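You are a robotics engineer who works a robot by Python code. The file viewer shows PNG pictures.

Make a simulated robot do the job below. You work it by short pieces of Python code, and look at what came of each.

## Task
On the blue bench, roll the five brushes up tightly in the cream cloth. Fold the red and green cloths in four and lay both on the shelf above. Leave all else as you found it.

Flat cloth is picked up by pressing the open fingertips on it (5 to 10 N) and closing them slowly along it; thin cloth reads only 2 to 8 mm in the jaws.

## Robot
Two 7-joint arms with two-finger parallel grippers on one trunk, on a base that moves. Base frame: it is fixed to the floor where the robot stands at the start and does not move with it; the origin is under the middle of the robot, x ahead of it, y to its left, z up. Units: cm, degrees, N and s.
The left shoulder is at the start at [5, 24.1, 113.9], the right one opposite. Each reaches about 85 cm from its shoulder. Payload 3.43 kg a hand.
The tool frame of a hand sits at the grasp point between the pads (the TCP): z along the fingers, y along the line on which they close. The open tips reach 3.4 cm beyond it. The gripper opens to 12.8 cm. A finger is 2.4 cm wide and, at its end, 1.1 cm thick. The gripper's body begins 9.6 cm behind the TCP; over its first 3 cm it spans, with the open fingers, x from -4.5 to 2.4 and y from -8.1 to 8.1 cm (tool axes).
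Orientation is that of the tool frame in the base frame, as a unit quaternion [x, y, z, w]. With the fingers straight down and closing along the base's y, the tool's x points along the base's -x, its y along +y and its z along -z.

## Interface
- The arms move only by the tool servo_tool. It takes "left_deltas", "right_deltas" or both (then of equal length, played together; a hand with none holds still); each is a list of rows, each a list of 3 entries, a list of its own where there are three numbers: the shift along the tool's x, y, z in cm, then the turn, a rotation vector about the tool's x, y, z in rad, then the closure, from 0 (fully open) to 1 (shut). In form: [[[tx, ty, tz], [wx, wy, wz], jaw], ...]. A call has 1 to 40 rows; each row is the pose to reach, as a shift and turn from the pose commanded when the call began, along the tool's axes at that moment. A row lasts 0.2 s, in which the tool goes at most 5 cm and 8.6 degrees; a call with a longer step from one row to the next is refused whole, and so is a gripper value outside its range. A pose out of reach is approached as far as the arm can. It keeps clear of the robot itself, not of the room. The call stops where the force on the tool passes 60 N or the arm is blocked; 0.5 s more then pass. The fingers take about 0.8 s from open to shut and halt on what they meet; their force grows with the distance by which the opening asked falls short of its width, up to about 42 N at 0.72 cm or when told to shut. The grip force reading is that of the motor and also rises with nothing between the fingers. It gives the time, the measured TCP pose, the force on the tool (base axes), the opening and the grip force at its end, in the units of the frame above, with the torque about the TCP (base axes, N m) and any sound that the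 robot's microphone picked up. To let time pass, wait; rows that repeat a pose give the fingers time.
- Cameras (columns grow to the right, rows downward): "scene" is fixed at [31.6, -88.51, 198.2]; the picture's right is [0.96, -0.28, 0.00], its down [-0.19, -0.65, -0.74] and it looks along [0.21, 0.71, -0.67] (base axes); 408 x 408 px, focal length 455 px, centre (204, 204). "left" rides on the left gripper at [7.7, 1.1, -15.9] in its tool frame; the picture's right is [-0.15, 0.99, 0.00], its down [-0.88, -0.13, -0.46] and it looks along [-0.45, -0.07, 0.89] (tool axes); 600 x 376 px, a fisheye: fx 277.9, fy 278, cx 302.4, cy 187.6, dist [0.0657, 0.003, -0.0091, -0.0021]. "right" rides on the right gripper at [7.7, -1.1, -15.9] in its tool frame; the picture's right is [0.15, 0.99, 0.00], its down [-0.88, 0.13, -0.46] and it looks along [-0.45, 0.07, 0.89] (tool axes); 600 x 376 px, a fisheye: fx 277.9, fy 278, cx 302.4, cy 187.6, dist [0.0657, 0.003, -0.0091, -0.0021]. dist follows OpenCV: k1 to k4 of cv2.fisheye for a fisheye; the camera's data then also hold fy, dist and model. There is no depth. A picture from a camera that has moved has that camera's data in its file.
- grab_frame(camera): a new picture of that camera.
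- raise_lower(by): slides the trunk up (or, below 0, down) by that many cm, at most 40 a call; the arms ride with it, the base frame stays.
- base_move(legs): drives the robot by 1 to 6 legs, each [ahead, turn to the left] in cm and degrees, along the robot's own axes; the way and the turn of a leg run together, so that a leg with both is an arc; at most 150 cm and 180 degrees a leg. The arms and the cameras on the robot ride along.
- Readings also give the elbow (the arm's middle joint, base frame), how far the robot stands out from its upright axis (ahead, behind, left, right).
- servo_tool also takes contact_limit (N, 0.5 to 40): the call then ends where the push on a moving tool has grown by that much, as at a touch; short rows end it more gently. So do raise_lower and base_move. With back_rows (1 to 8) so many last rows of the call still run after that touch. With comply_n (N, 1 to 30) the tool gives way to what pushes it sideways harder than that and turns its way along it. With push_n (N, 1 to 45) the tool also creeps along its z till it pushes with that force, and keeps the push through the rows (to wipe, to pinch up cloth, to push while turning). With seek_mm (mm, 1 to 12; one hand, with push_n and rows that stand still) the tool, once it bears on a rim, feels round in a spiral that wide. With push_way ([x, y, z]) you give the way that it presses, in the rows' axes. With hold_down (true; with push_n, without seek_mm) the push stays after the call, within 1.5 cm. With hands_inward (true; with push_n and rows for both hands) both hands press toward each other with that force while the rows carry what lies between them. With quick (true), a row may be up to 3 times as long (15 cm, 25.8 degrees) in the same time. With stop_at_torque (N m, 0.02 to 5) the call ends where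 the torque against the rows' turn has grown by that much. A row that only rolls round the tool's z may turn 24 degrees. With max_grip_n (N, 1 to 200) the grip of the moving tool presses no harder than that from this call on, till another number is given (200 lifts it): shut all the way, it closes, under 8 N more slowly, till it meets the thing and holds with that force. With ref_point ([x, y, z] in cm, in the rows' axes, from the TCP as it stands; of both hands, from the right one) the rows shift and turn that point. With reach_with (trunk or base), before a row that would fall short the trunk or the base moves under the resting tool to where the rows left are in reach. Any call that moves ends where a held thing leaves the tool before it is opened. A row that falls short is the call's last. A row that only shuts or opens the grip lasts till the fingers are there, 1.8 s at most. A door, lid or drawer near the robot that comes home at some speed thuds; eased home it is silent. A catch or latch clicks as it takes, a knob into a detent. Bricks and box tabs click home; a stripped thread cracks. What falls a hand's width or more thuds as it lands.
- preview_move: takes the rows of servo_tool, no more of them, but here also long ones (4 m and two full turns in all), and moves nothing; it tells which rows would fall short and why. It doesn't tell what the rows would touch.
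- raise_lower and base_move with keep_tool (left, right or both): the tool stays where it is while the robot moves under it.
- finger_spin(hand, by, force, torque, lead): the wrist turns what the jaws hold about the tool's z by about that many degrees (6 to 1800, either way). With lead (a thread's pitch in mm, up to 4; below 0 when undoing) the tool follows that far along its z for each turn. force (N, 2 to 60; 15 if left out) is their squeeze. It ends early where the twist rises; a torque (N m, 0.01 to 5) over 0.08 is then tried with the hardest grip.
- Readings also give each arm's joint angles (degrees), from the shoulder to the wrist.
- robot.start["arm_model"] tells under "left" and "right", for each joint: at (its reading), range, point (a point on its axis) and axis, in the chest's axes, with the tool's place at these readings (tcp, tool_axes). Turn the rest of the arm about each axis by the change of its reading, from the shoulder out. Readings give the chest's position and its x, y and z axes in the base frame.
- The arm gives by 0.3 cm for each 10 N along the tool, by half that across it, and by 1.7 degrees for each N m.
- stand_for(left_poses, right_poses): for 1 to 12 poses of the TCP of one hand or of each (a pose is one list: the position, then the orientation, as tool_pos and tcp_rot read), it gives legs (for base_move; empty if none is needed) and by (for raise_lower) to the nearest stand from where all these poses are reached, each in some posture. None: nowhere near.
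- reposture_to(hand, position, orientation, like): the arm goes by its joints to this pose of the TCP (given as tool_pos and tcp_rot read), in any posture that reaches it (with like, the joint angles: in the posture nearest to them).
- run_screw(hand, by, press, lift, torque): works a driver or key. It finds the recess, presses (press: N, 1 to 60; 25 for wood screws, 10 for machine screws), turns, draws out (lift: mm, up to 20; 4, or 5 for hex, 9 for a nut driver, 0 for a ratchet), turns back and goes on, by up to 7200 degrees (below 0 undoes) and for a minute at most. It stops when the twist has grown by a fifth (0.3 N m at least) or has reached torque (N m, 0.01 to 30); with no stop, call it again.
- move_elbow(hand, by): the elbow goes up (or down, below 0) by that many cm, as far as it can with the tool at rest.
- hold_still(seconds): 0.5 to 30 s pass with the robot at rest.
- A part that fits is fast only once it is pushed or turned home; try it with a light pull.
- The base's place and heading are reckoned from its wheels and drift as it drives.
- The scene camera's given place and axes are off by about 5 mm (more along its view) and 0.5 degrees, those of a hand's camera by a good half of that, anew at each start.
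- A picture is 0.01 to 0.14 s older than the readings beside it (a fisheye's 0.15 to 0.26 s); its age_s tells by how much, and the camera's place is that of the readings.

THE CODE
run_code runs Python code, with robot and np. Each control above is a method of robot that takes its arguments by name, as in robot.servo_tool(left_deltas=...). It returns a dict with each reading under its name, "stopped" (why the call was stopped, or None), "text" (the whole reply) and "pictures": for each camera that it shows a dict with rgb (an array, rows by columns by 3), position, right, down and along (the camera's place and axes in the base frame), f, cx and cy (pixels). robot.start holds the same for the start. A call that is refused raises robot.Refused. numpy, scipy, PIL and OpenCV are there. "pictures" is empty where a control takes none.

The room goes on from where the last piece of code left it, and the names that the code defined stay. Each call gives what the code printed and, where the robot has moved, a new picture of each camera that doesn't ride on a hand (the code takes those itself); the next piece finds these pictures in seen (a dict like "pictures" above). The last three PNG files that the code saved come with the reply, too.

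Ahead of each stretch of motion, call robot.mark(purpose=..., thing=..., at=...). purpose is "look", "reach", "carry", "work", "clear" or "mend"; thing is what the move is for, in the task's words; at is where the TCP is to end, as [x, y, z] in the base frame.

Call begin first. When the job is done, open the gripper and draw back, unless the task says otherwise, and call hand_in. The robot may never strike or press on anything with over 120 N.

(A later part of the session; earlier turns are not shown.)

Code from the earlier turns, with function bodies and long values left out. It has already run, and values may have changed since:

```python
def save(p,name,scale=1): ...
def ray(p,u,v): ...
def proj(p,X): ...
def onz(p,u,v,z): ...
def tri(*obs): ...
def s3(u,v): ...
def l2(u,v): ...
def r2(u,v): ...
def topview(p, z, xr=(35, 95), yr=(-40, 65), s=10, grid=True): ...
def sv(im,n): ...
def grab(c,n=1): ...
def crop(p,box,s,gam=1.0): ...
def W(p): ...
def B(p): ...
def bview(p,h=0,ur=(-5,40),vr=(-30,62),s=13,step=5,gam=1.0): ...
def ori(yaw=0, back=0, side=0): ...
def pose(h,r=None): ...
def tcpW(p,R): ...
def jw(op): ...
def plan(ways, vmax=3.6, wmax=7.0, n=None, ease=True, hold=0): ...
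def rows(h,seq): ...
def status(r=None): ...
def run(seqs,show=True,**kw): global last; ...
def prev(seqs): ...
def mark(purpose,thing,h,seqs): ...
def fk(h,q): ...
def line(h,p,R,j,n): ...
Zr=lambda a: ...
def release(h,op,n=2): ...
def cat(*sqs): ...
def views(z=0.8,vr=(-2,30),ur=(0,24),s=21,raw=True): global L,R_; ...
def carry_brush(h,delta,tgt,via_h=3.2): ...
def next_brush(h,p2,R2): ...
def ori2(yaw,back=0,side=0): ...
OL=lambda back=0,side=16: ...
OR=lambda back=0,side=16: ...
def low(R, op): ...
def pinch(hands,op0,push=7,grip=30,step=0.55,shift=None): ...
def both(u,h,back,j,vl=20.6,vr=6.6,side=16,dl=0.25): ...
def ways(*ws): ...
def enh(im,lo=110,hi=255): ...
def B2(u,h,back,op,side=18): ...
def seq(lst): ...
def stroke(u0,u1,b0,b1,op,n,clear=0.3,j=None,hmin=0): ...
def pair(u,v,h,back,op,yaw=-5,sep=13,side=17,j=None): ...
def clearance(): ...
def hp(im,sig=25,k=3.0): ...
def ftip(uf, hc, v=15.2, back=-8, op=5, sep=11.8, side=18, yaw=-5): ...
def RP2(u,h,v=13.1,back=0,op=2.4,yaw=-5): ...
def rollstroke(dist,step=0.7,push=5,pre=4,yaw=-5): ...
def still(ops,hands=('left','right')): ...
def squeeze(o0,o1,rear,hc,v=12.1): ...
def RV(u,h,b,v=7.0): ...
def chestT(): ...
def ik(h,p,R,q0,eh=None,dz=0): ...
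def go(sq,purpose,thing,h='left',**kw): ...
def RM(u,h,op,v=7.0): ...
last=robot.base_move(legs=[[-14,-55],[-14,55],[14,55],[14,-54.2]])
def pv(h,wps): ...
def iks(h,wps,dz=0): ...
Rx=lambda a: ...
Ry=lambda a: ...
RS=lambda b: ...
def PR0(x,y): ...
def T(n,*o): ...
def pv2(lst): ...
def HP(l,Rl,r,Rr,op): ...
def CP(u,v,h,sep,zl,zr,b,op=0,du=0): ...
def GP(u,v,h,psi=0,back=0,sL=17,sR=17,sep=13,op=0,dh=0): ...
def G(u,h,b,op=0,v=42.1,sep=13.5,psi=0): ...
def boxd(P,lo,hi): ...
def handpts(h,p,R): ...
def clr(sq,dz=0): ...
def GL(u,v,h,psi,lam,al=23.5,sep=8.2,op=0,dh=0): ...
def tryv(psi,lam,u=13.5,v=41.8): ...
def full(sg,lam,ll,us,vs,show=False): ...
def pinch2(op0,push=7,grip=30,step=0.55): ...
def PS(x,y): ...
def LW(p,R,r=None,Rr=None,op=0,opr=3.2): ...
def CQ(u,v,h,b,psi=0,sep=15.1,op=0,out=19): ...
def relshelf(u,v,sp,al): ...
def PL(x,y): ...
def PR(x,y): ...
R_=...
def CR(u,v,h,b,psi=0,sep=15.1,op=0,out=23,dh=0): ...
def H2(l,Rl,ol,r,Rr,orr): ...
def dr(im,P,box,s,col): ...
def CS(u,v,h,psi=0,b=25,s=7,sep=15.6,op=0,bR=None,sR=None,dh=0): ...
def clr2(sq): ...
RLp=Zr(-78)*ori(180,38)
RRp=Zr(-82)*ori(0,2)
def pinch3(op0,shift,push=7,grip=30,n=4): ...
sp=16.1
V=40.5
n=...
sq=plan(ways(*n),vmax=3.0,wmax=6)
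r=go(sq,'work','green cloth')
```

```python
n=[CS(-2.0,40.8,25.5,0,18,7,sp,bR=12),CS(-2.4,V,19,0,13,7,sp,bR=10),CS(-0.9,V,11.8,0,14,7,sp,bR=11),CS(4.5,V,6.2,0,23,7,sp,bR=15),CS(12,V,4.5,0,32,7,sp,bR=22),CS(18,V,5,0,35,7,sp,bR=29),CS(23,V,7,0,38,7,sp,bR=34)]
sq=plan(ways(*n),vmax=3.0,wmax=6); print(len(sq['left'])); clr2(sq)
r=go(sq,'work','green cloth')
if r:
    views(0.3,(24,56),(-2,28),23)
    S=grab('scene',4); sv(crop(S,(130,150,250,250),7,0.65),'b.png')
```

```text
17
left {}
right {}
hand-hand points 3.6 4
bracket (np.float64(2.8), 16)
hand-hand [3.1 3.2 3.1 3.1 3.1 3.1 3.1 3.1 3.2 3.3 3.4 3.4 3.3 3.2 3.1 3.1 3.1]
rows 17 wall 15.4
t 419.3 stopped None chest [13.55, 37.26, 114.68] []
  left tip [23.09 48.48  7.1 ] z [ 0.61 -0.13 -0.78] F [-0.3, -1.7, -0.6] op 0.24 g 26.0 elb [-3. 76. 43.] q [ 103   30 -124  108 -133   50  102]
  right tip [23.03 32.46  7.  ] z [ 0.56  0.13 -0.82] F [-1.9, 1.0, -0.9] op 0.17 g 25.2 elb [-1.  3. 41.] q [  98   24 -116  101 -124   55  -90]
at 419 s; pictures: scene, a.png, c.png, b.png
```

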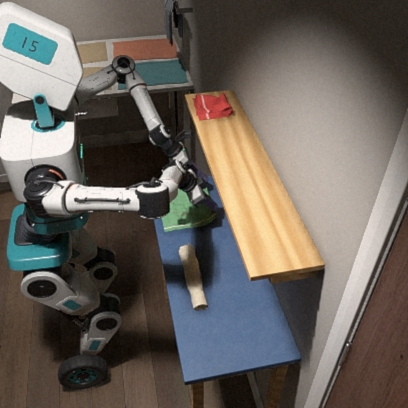

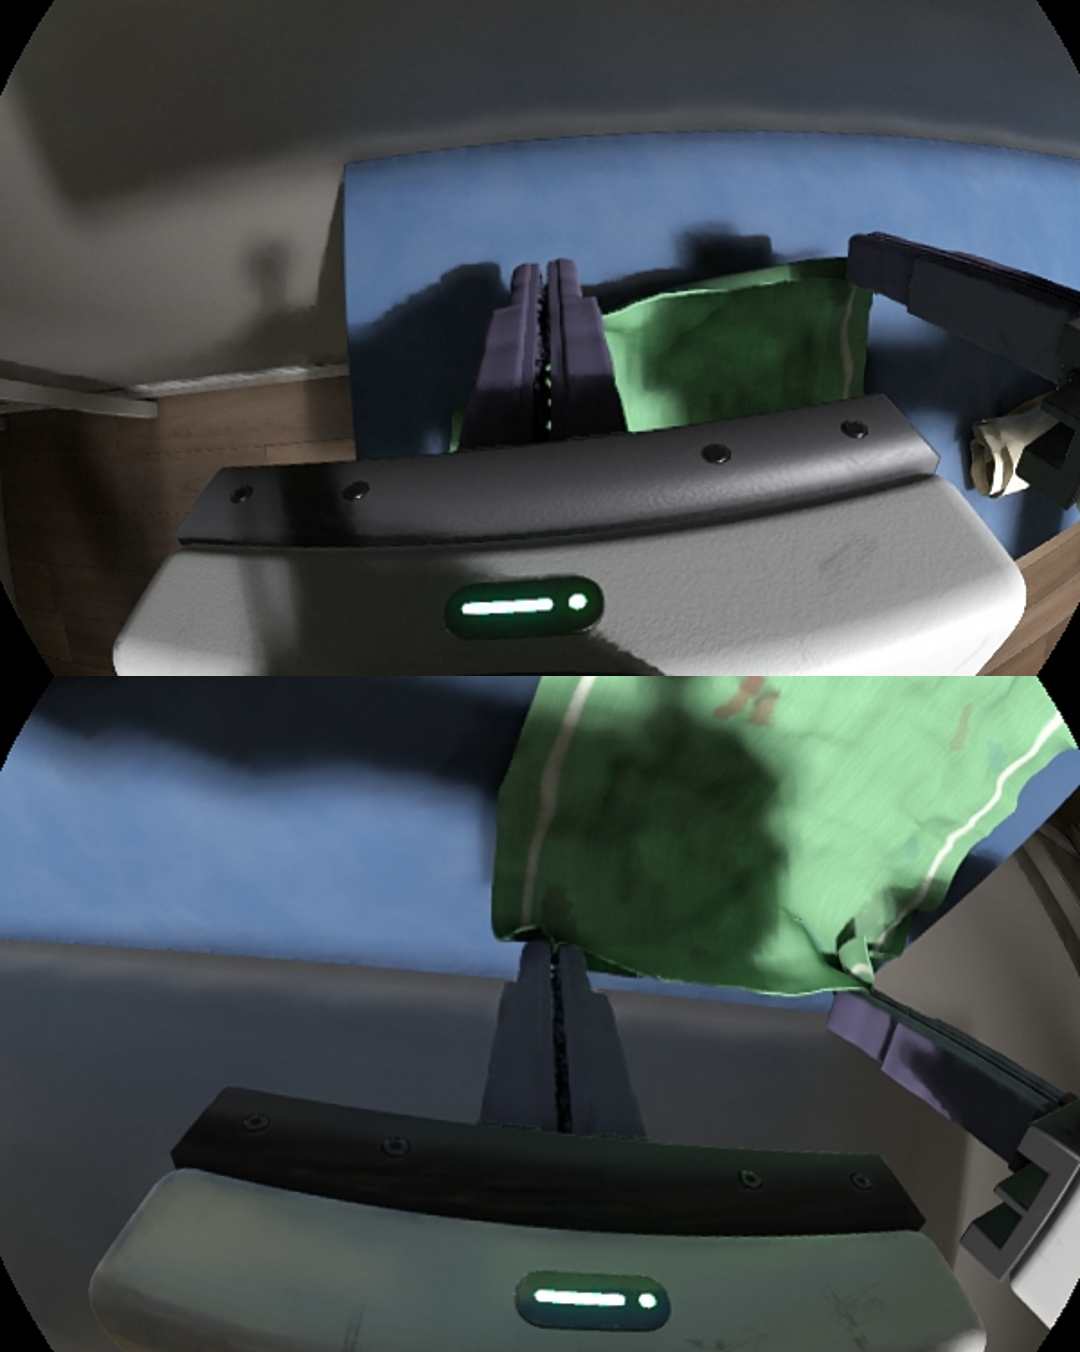

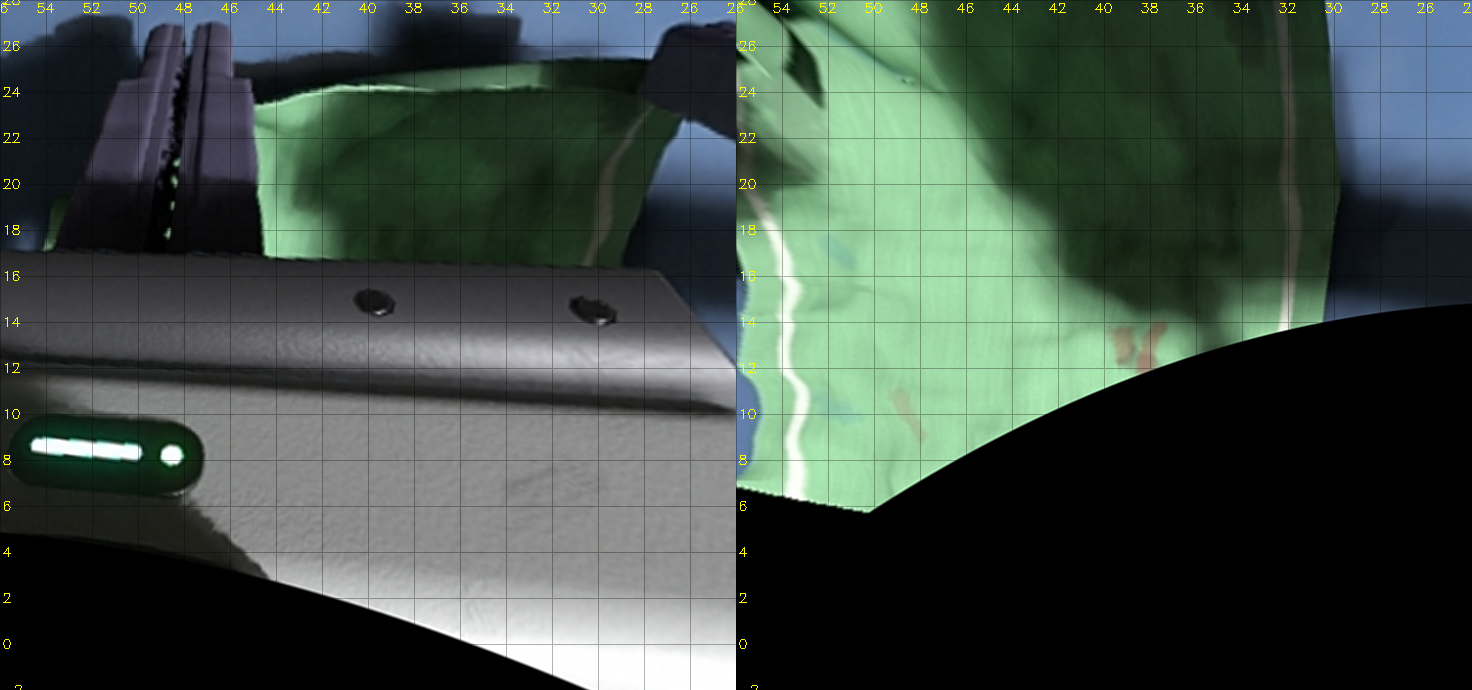

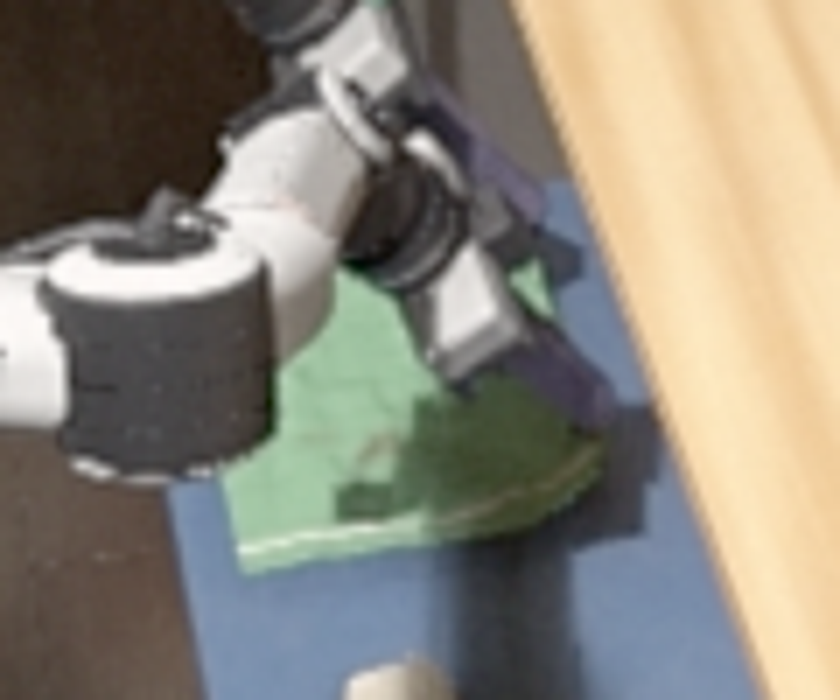

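```python
S=grab('scene',8)
sv(bview(S,0.2,ur=(-3,30),vr=(14,60),s=24,step=2,gam=0.7),'b.png')
sv(bview(R_,0.2,ur=(2,30),vr=(26,62),s=24,step=2,gam=0.8),'c.png')
```

```text
at 419 s; pictures: b.png, c.png
```

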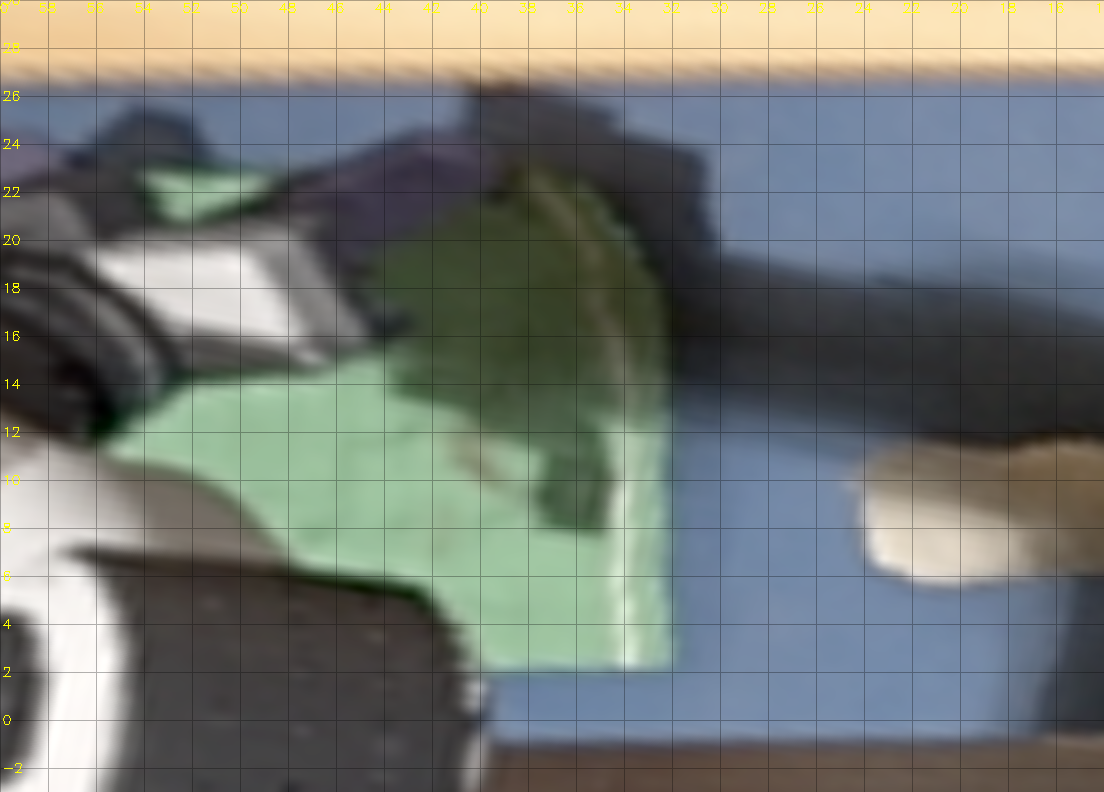

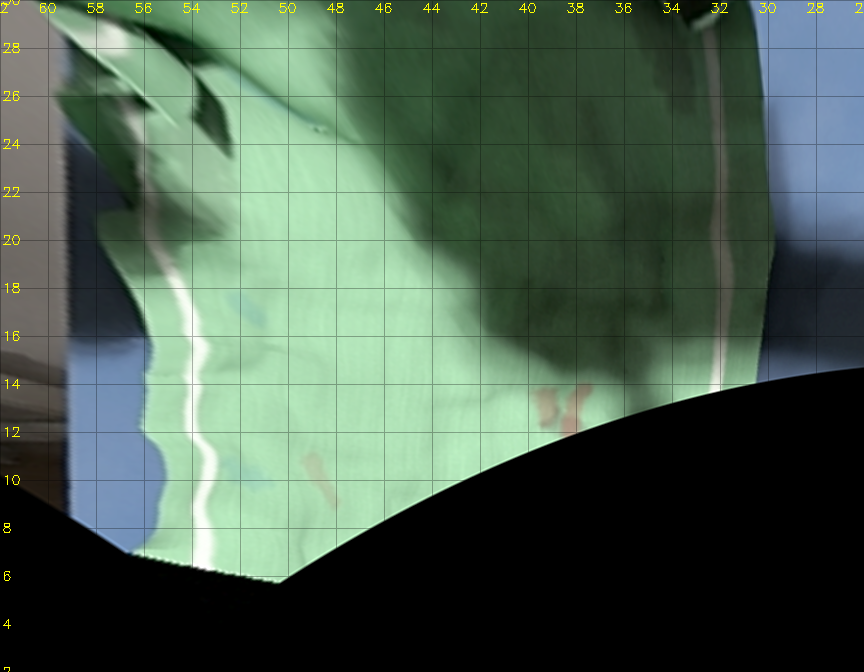

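```python
def test(du):
    V=42.25; e=3.9+du
    a=[CS(17,41.5,7.8,0,38,7,sp,bR=27),CS(e+8,42,6.2,0,37,7,sp,bR=20),CS(e+4.8,V,3.6,0,36,7,sp,bR=14),CS(e+3.2,V,1.8,0,36,7,sp,bR=12),CS(e+3.2,V,5,0,33,7,sp+3,2.9,bR=12)]
    c=e+5.8; vv=41.2
    b=[GL(c-1.6,vv,4.6,45,25,21,11,3),GL(c,vv,3.0,84.5,27,21.5,9.5,3.4,0.3),GL(c,vv,0.9,84.5,27,21.5,9.5,3.4,0.3),GL(c-0.5,vv,6,84,34,21.8,9.2),GL(c-1,vv-1,12,78,39,21.8,9.2),GL(10.4,38,16.3,50,37,21.8,9.2),GL(9.2,35,23,20,32,21.8,9),GL(8,32,33,0,29,21.8,8.8),GL(9.5,30.5,41,0,28,21.8,9.2),GL(13,30.5,44.4,0,26,21.8,9.2),GL(29,30.5,42,0,26,21.8,9.2)]
    print(du,pv2(a+b)); return a,b
a,b=test(0); a3,b3=test(3)
clr2(seq(a+b))
print(last.get('text')[-900:])
```

```text
0 left hand would fall short: row 10, 11, 12 (row 10: the arm would meet the robot's body; short by 4.6 cm and 8.0 degrees; another posture of the arm reaches the last pose; with reach_with the robot looks for a place from which the rows are in reach)
3 left hand would fall short: row 11, 12 (row 11: joint 4 at its end (1 is at the shoulder); short by 1.0 cm and 6.0 degrees; another posture of the arm reaches the last pose; with reach_with the robot looks for a place from which the rows are in reach)
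left {('body', 'wall'): (np.float64(2.6), 15)}
right {('body', 'shelf'): (np.float64(2.6), 10), ('body', 'wall'): (np.float64(2.6), 15)}
hand-hand points 3.3 12
bracket (np.float64(6.9), 0)
hand-hand [3.3 3.4 3.4 3.4 6.4 5.5 4.1 4.1 3.9 3.8 4.  3.7 3.3 3.7 3.7 3.7]
24, 0.321, 0.085]
left_wrist_force: [-0.3, -1.7, -0.6]
left_torque: [0.11, -0.06, -0.06]
left_opening: 0.24
left_grip_force: 26.0
left_joint angles: [102.8, 30.1, -123.9, 107.5, -132.8, 50.0, 101.9]
left_elbow: [48.6, 72.9, 119.7]
right_tool_pos: [69.2, 26.68, 86.84]
right_tcp_rot: [0.013, 0.954, 0.047, 0.295]
right_wrist_force: [-1.9, 1.0, -0.9]
right_torque: [-0.12, -0.44, 0.07]
right_opening: 0.17
right_grip_force: 25.2
right_joint angles: [98.4, 24.2, -116.0, 101.1, -124.2, 54.9, -89.5]
right_elbow: [44.5, -0.4, 118.0]
left joints allow a turn about the tool's z of: [290.0, -130.0]
right joints allow a turn about the tool's z of: [310.0, -100.0]
trunk travel left (down, up): [-31.8, 8.3]
robot x, y, heading: [13.24, 37.46, -4.8]
stands out: [59.0, 28.0, 45.0, 42.0]
chest position: [13.55, 37.26, 114.68]
chest axes: [[0.997, -0.0777, 0.0001], [0.0777, 0.997, 0.0], [-0.0001, 0.0, 1.0]]
at 419 s; pictures: scene
```

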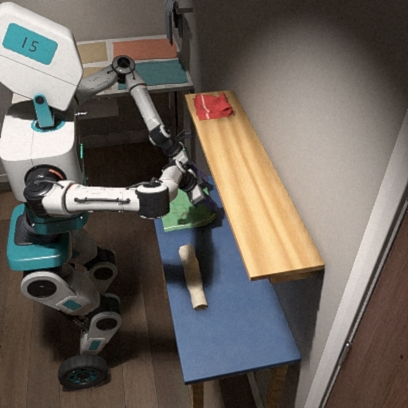

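```python
c=9.7; vv=41.2
b=[GL(c-1.6,vv,4.6,45,25,21,11,3),GL(c,vv,3.0,84.5,27,21.5,9.5,3.4,0.3),GL(c,vv,0.9,84.5,27,21.5,9.5,3.4,0.3),GL(c,vv,6,84,29,21.8,9.2),GL(c,vv-1,12,76,31,21.8,9.2),GL(9.9,37.5,17,50,29,21.8,9.2),GL(9.6,34,23,20,27,21.8,9),GL(8.4,32,33,0,28,21.8,8.8),GL(9.5,30.5,41,0,28,21.8,9.2),GL(13,30.5,44.4,0,26,21.8,9.2),GL(29,30.5,42,0,26,21.8,9.2)]
print(pv2(a+b)); clr2(seq(a+b))
```

```text
every row is in reach
left {('body', 'wall'): (np.float64(2.6), 15)}
right {('body', 'shelf'): (np.float64(1.3), 11), ('body', 'wall'): (np.float64(2.6), 15), ('wrist', 'shelf'): (np.float64(1.5), 9), ('fore', 'shelf'): (np.float64(1.7), 9)}
hand-hand points 3.3 12
bracket (np.float64(6.9), 0)
hand-hand [3.3 3.4 3.4 3.4 6.4 5.5 4.1 4.1 4.  4.  4.4 3.6 3.3 3.7 3.7 3.7]
at 419 s; pictures: scene
```

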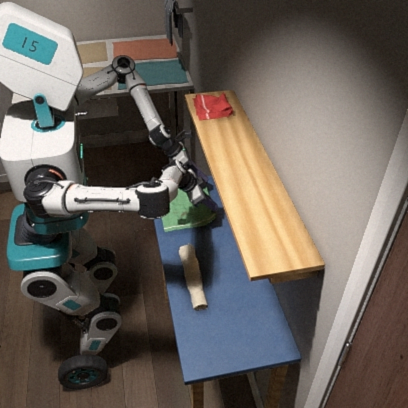

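```python
V=42.25
n=[CS(20,41.0,7.6,0,38,7,sp,bR=31),CS(16.4,41.7,7.8,0,38,7,sp,bR=26),CS(11.9,42.1,6.2,0,37,7,sp,bR=19),CS(8.9,V,3.6,0,36,7,sp,bR=13)]
sq=plan(ways(*n),vmax=2.2,wmax=6); print(len(sq['left'])); clr2(sq)
r=go(sq,'work','green cloth')
if r:
    views(0.3,(26,58),(-2,22),25)
    S=grab('scene',4); sv(crop(S,(130,150,250,250),7,0.65),'b.png')
```

```text
10
left {}
right {}
hand-hand points 3.4 8
bracket (np.float64(3.1), 0)
hand-hand [3.2 3.2 3.3 3.3 3.3 3.3 3.5 3.4 3.4 3.4]
rows 10 wall 9.7
t 421.8 stopped None chest [13.55, 37.26, 114.61] []
  left tip [ 8.86 50.31  3.61] z [ 0.59 -0.12 -0.8 ] F [1.3, -3.7, 0.0] op 0.24 g 25.6 elb [-5. 80. 39.] q [  97   37 -127  134 -150   68  118]
  right tip [ 8.87 34.15  3.64] z [ 0.22  0.11 -0.97] F [0.5, 0.1, -0.7] op 0.17 g 24.6 elb [-1.  3. 41.] q [  98   24 -113  111 -104   62  -90]
at 422 s; pictures: scene, a.png, c.png, b.png
```

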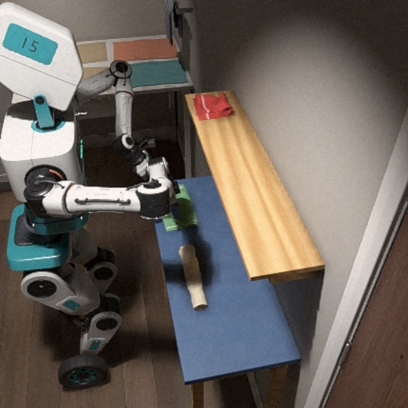

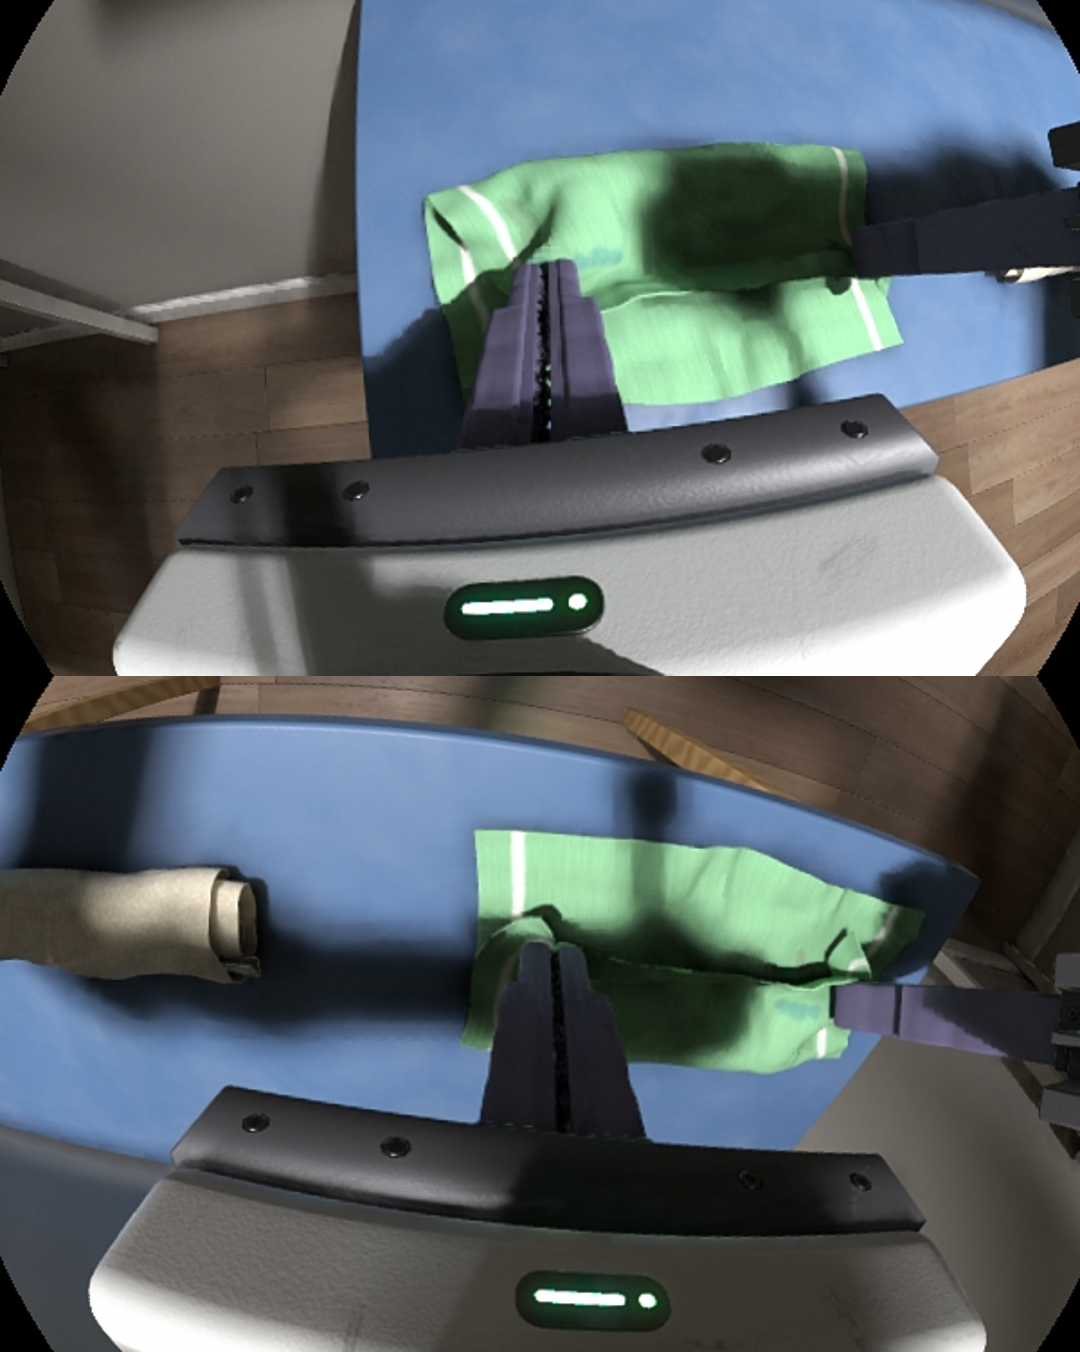

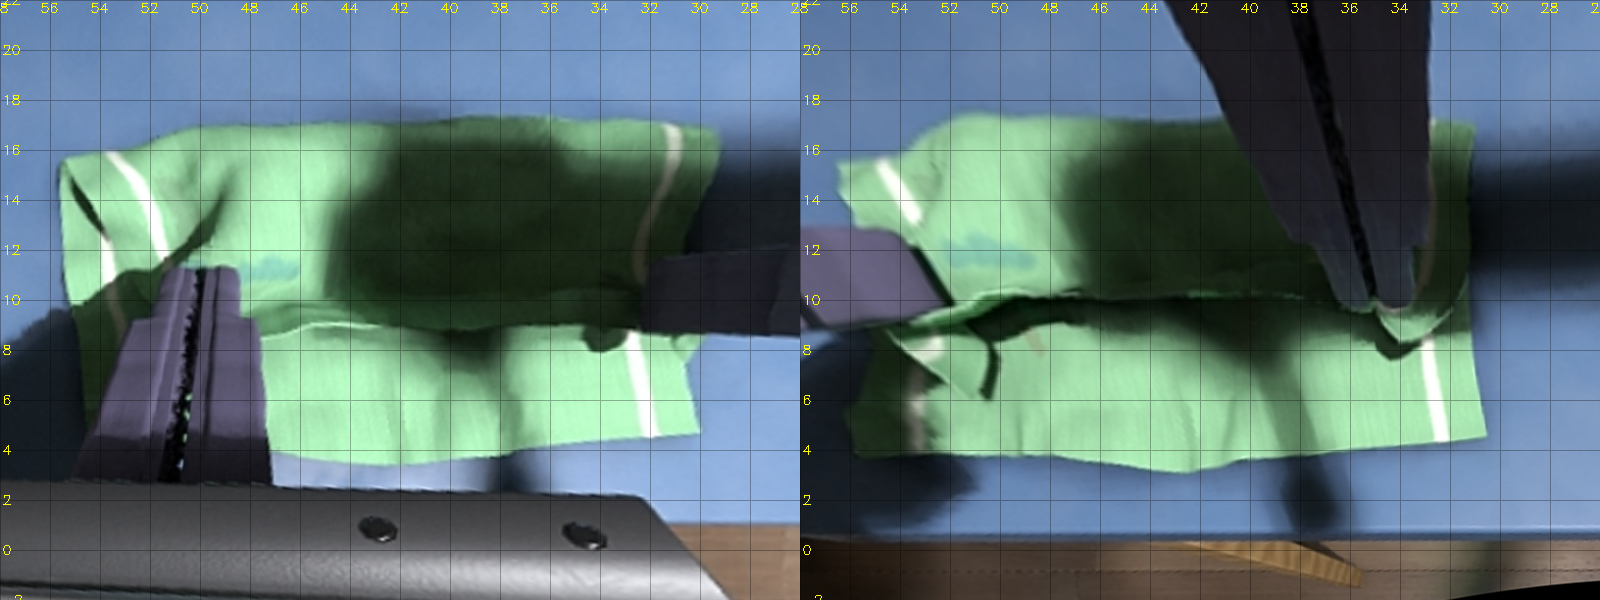

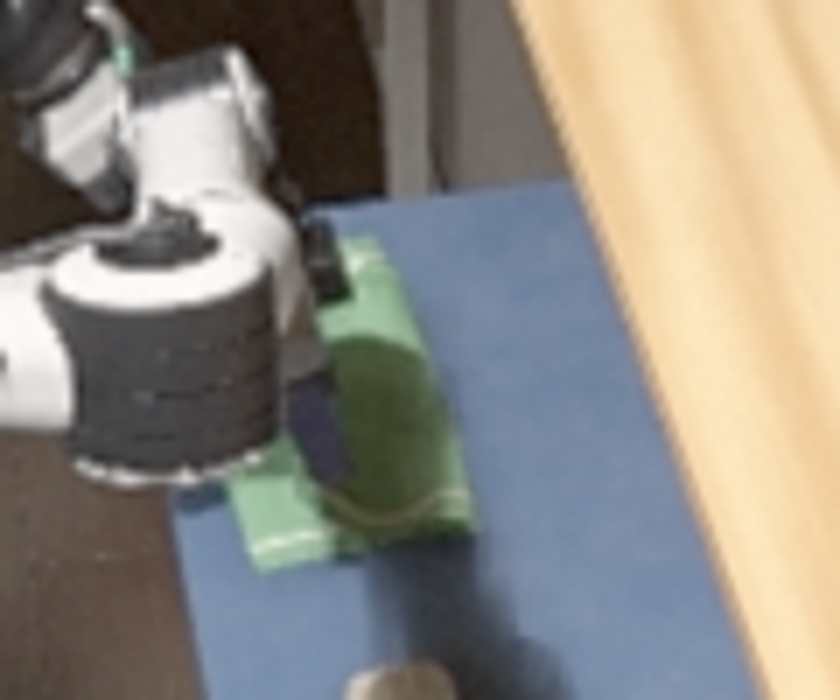

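```python
R_=grab('right',4); L=grab('left',4)
sv(np.vstack([crop(R_,(250,70,530,230),6,0.7),crop(L,(230,70,510,230),6,0.7)]),'a.png')
```

```text
at 422 s; pictures: a.png
```

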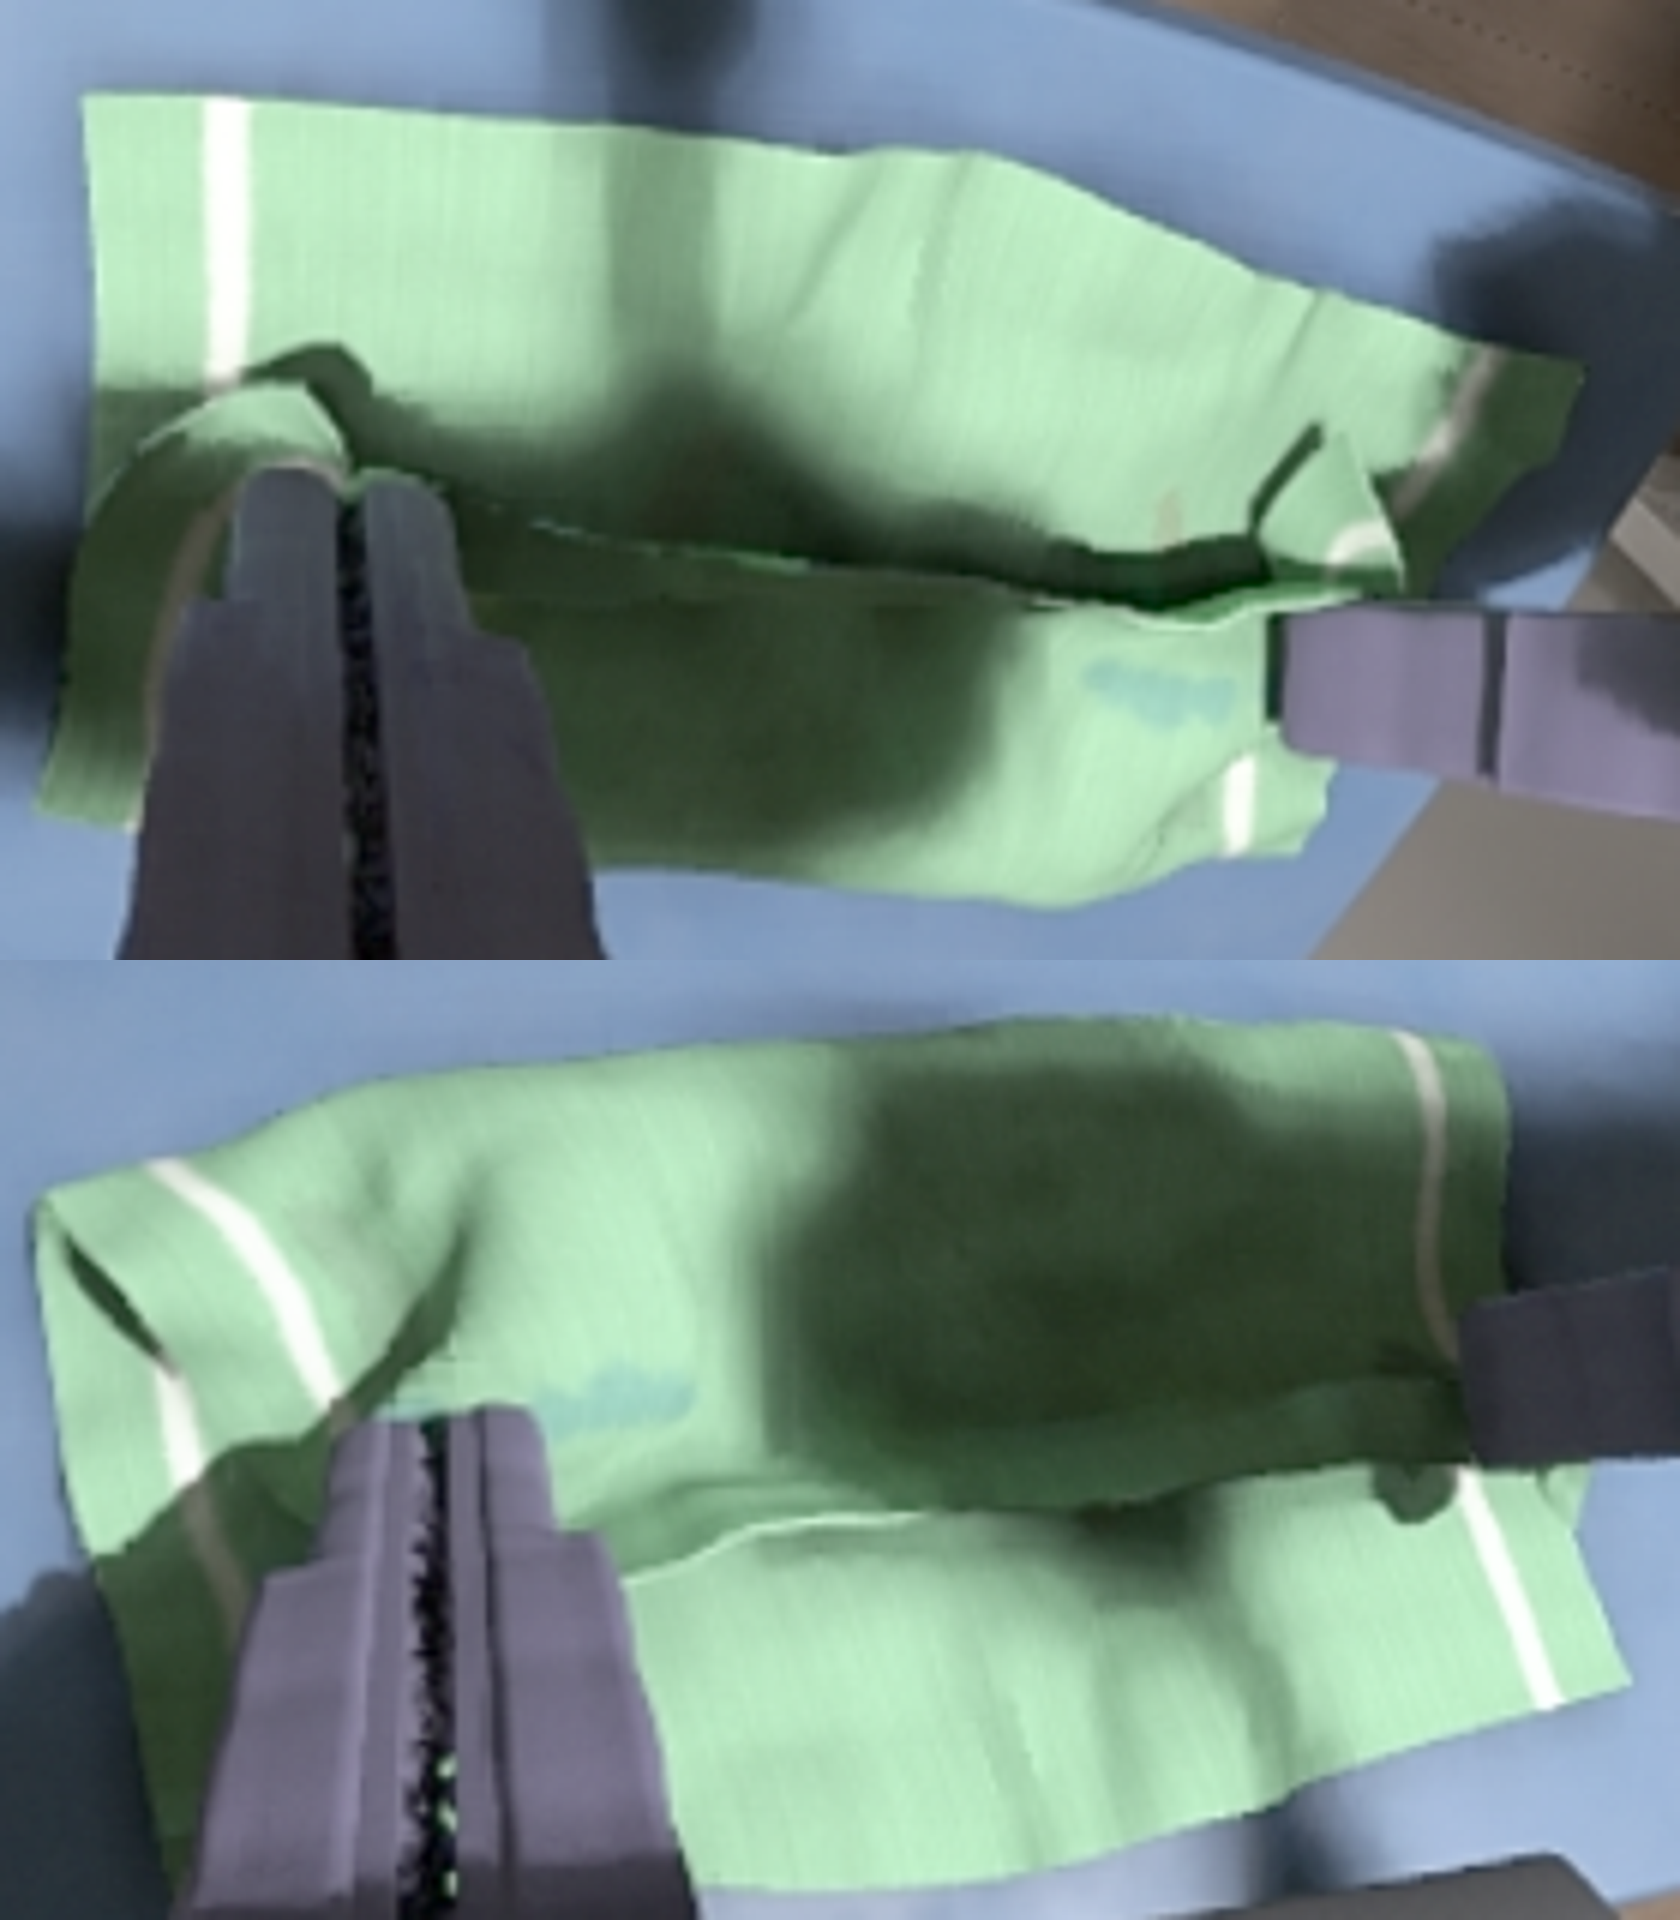

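```python
V=42.3
n=[CS(7.9,V+0.2,3.1,0,37,6,15.9,bR=10),CS(7.1,V,2.0,0,38,6,14.5,bR=7,dh=0.2),CS(6.7,V-0.1,1.3,0,38,6,14.8,bR=6,dh=0.25),CS(6.5,V,1.2,0,38,5,16.1,bR=6,dh=0.25)]
sq=plan(ways(*n),vmax=0.9,wmax=4); print(len(sq['left'])); clr2(sq)
r=go(sq,'work','green cloth')
if r:
    views(0.5,(26,58),(-2,22),25)
    sv(np.vstack([crop(R_,(250,70,530,230),6,0.7),crop(L,(230,70,510,230),6,0.7)]),'a.png')
```

```text
7
left {}
right {}
hand-hand points 2.4 3
bracket (np.float64(15.7), 0)
hand-hand [3.2 3.  2.6 2.4 2.7 3.1 3.2]
rows 7 wall 7.6
t 423.4 stopped None chest [13.55, 37.25, 115.18] []
  left tip [ 6.48 50.25  1.46] z [ 0.61 -0.09 -0.78] F [0.8, -4.4, 3.4] op 0.24 g 25.6 elb [-4. 79. 37.] q [  90   34 -128  135 -159   75  124]
  right tip [ 6.47 34.24  0.94] z [ 0.1   0.09 -0.99] F [1.1, 0.6, -0.5] op 0.17 g 24.5 elb [-1.  4. 39.] q [  94   22 -114  107  -99   62  -94]
at 423 s; pictures: scene, c.png, a.png
```

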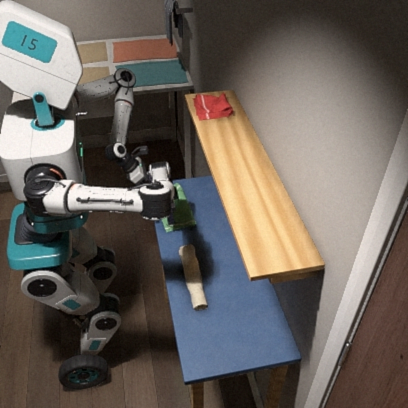

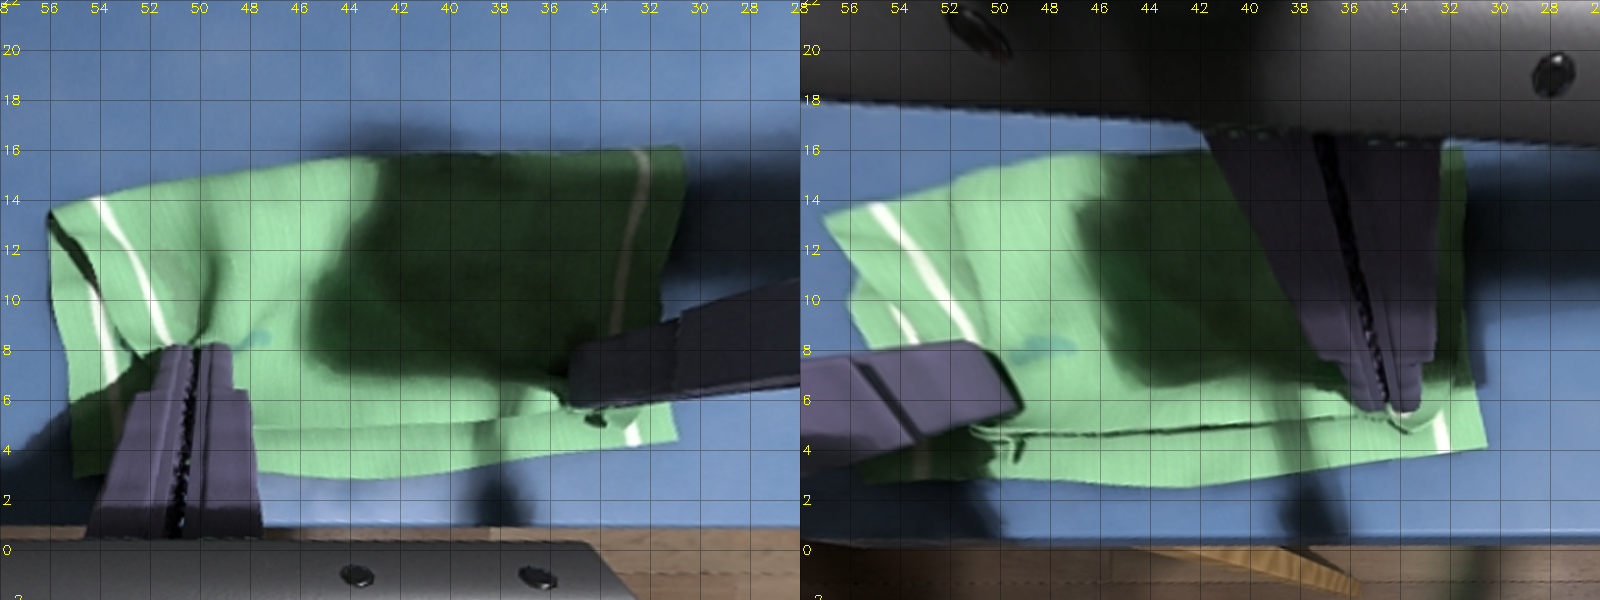

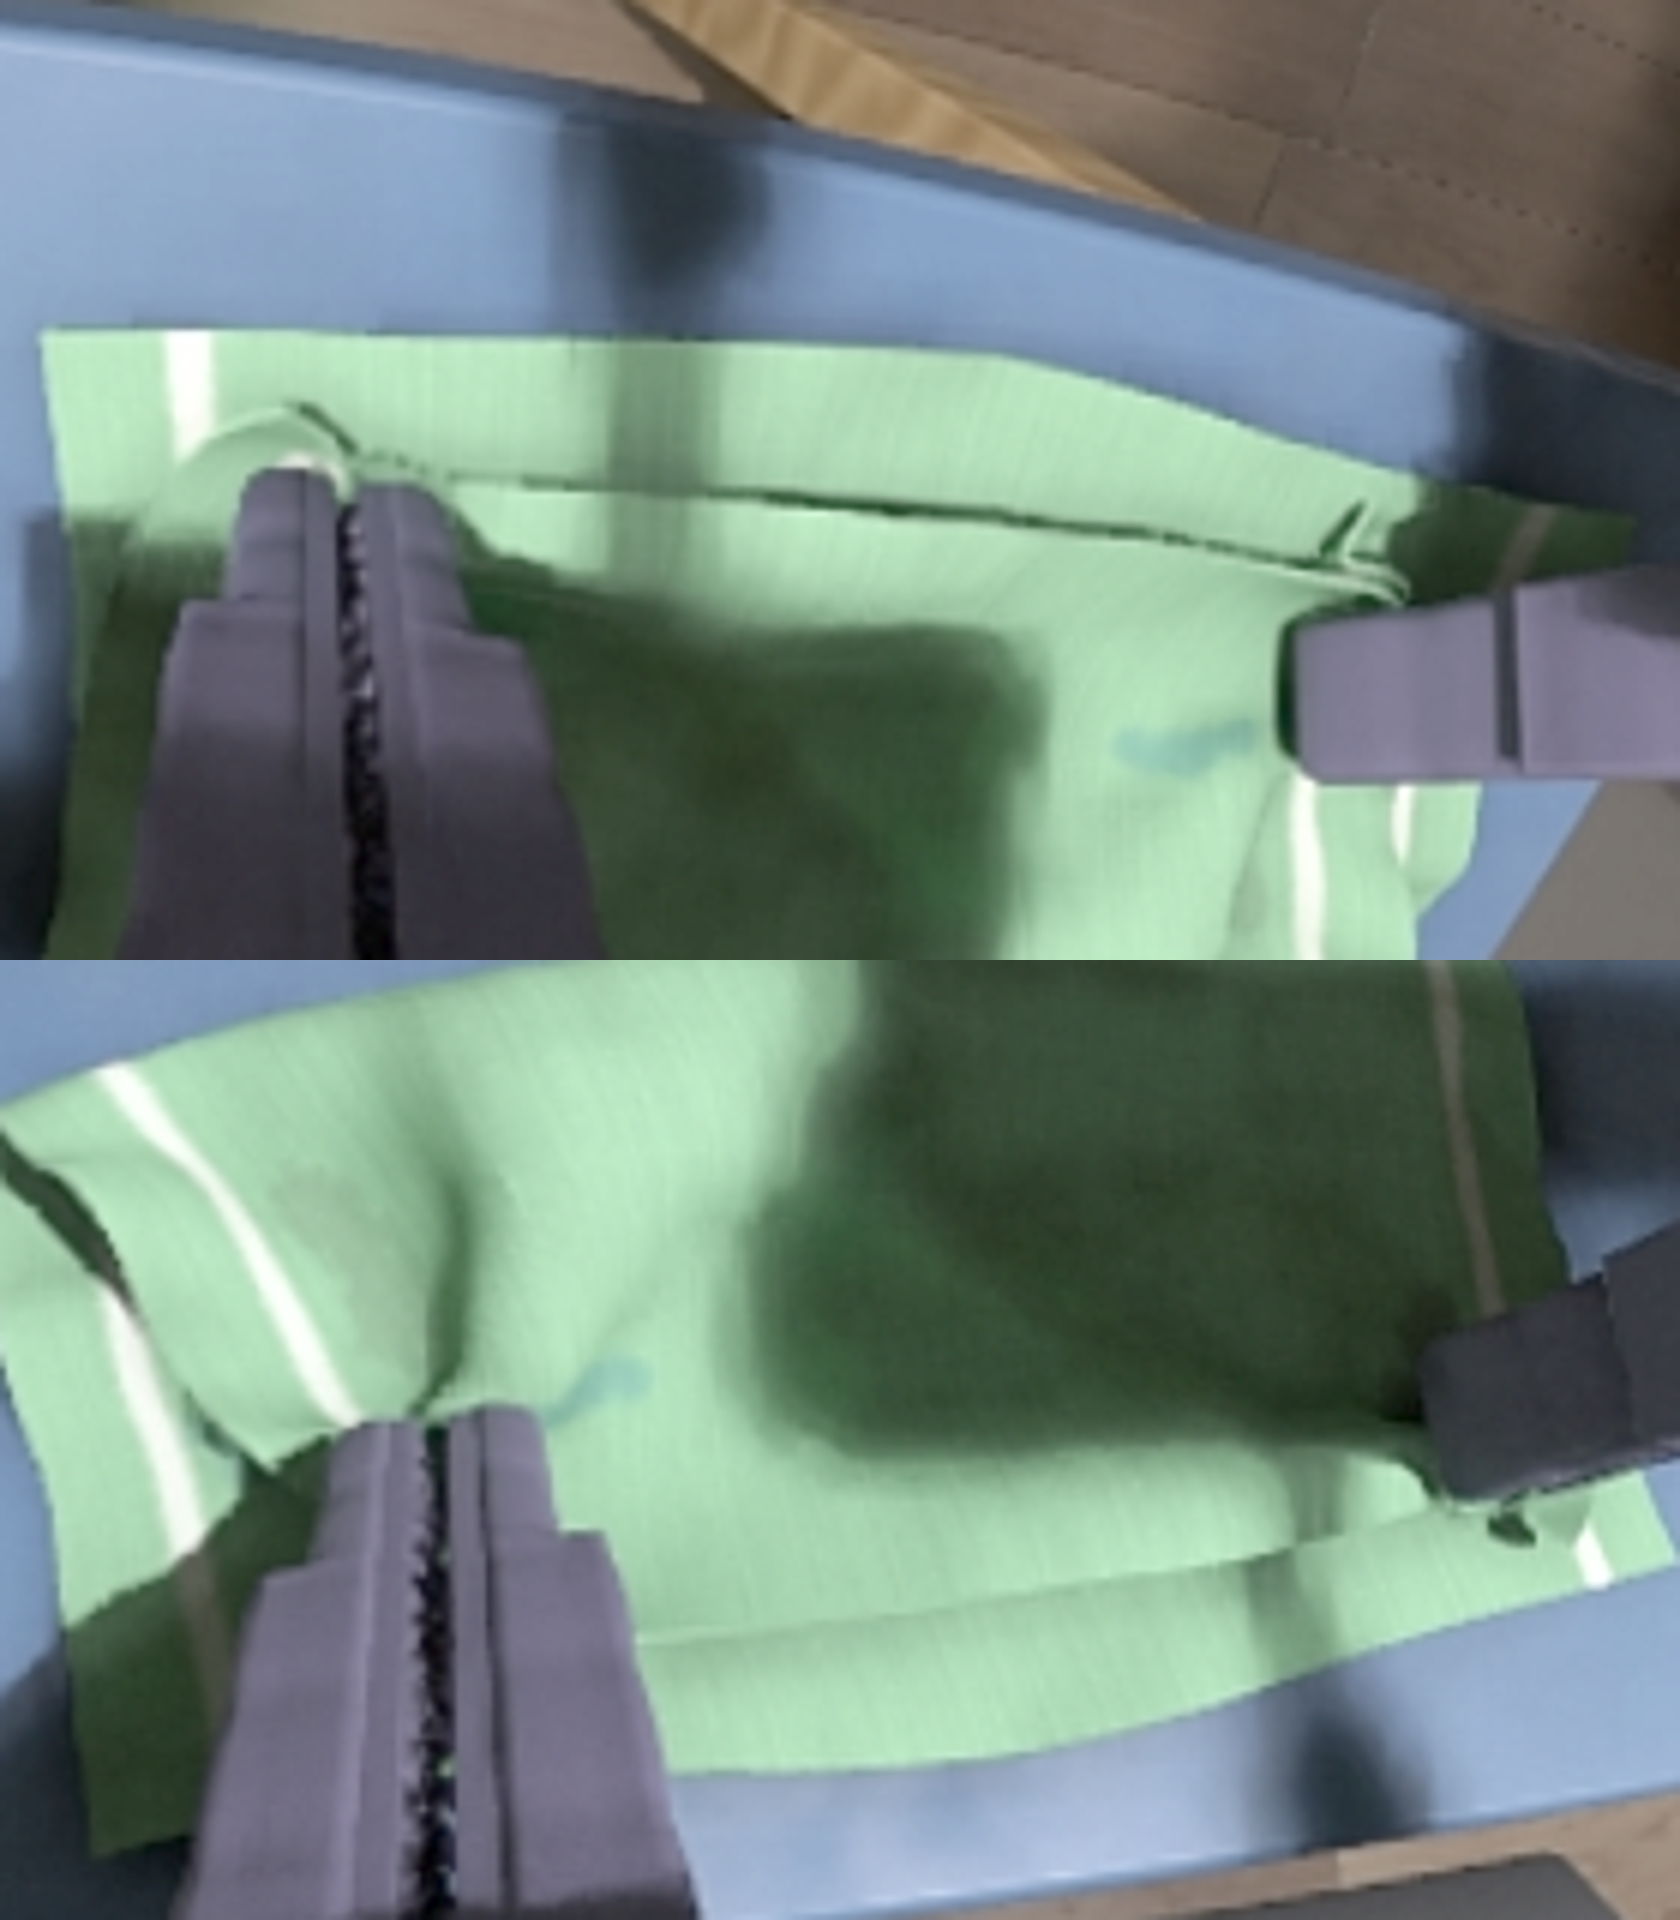

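```python
V=42.3
n=[CS(6.5,V,2.6,0,36,5,16.1,bR=6,dh=0.35),CS(5.9,V,3.4,0,33,4,16.2,bR=6,dh=0.45),CS(5.35,V,2.9,0,32,4,16.2,bR=6,dh=0.45)]
sq=plan(ways(*n),vmax=1.0,wmax=4); print(len(sq['left'])); clr2(sq)
r=go(sq,'work','green cloth')
if r:
    views(0.3,(26,58),(-2,22),25)
    sv(np.vstack([crop(R_,(250,70,530,230),6,0.7),crop(L,(200,70,480,230),6,0.7)]),'a.png')
```

```text
6
left {}
right {}
hand-hand points 2.3 5
bracket (np.float64(16.9), 3)
hand-hand [3.2 3.1 2.8 2.4 2.3 2.3]
rows 6 wall 5.8
t 425.0 stopped None chest [13.56, 37.27, 115.18] []
  left tip [ 5.39 50.42  3.28] z [ 0.52 -0.07 -0.85] F [0.2, -2.2, 1.8] op 0.24 g 25.5 elb [-4. 79. 39.] q [  95   35 -124  136 -144   73  119]
  right tip [ 5.36 34.25  2.52] z [ 0.11  0.07 -0.99] F [1.3, 0.8, -0.2] op 0.17 g 25.1 elb [-1.  5. 40.] q [  96   21 -113  110  -98   64  -91]
at 425 s; pictures: scene, c.png, a.png
```

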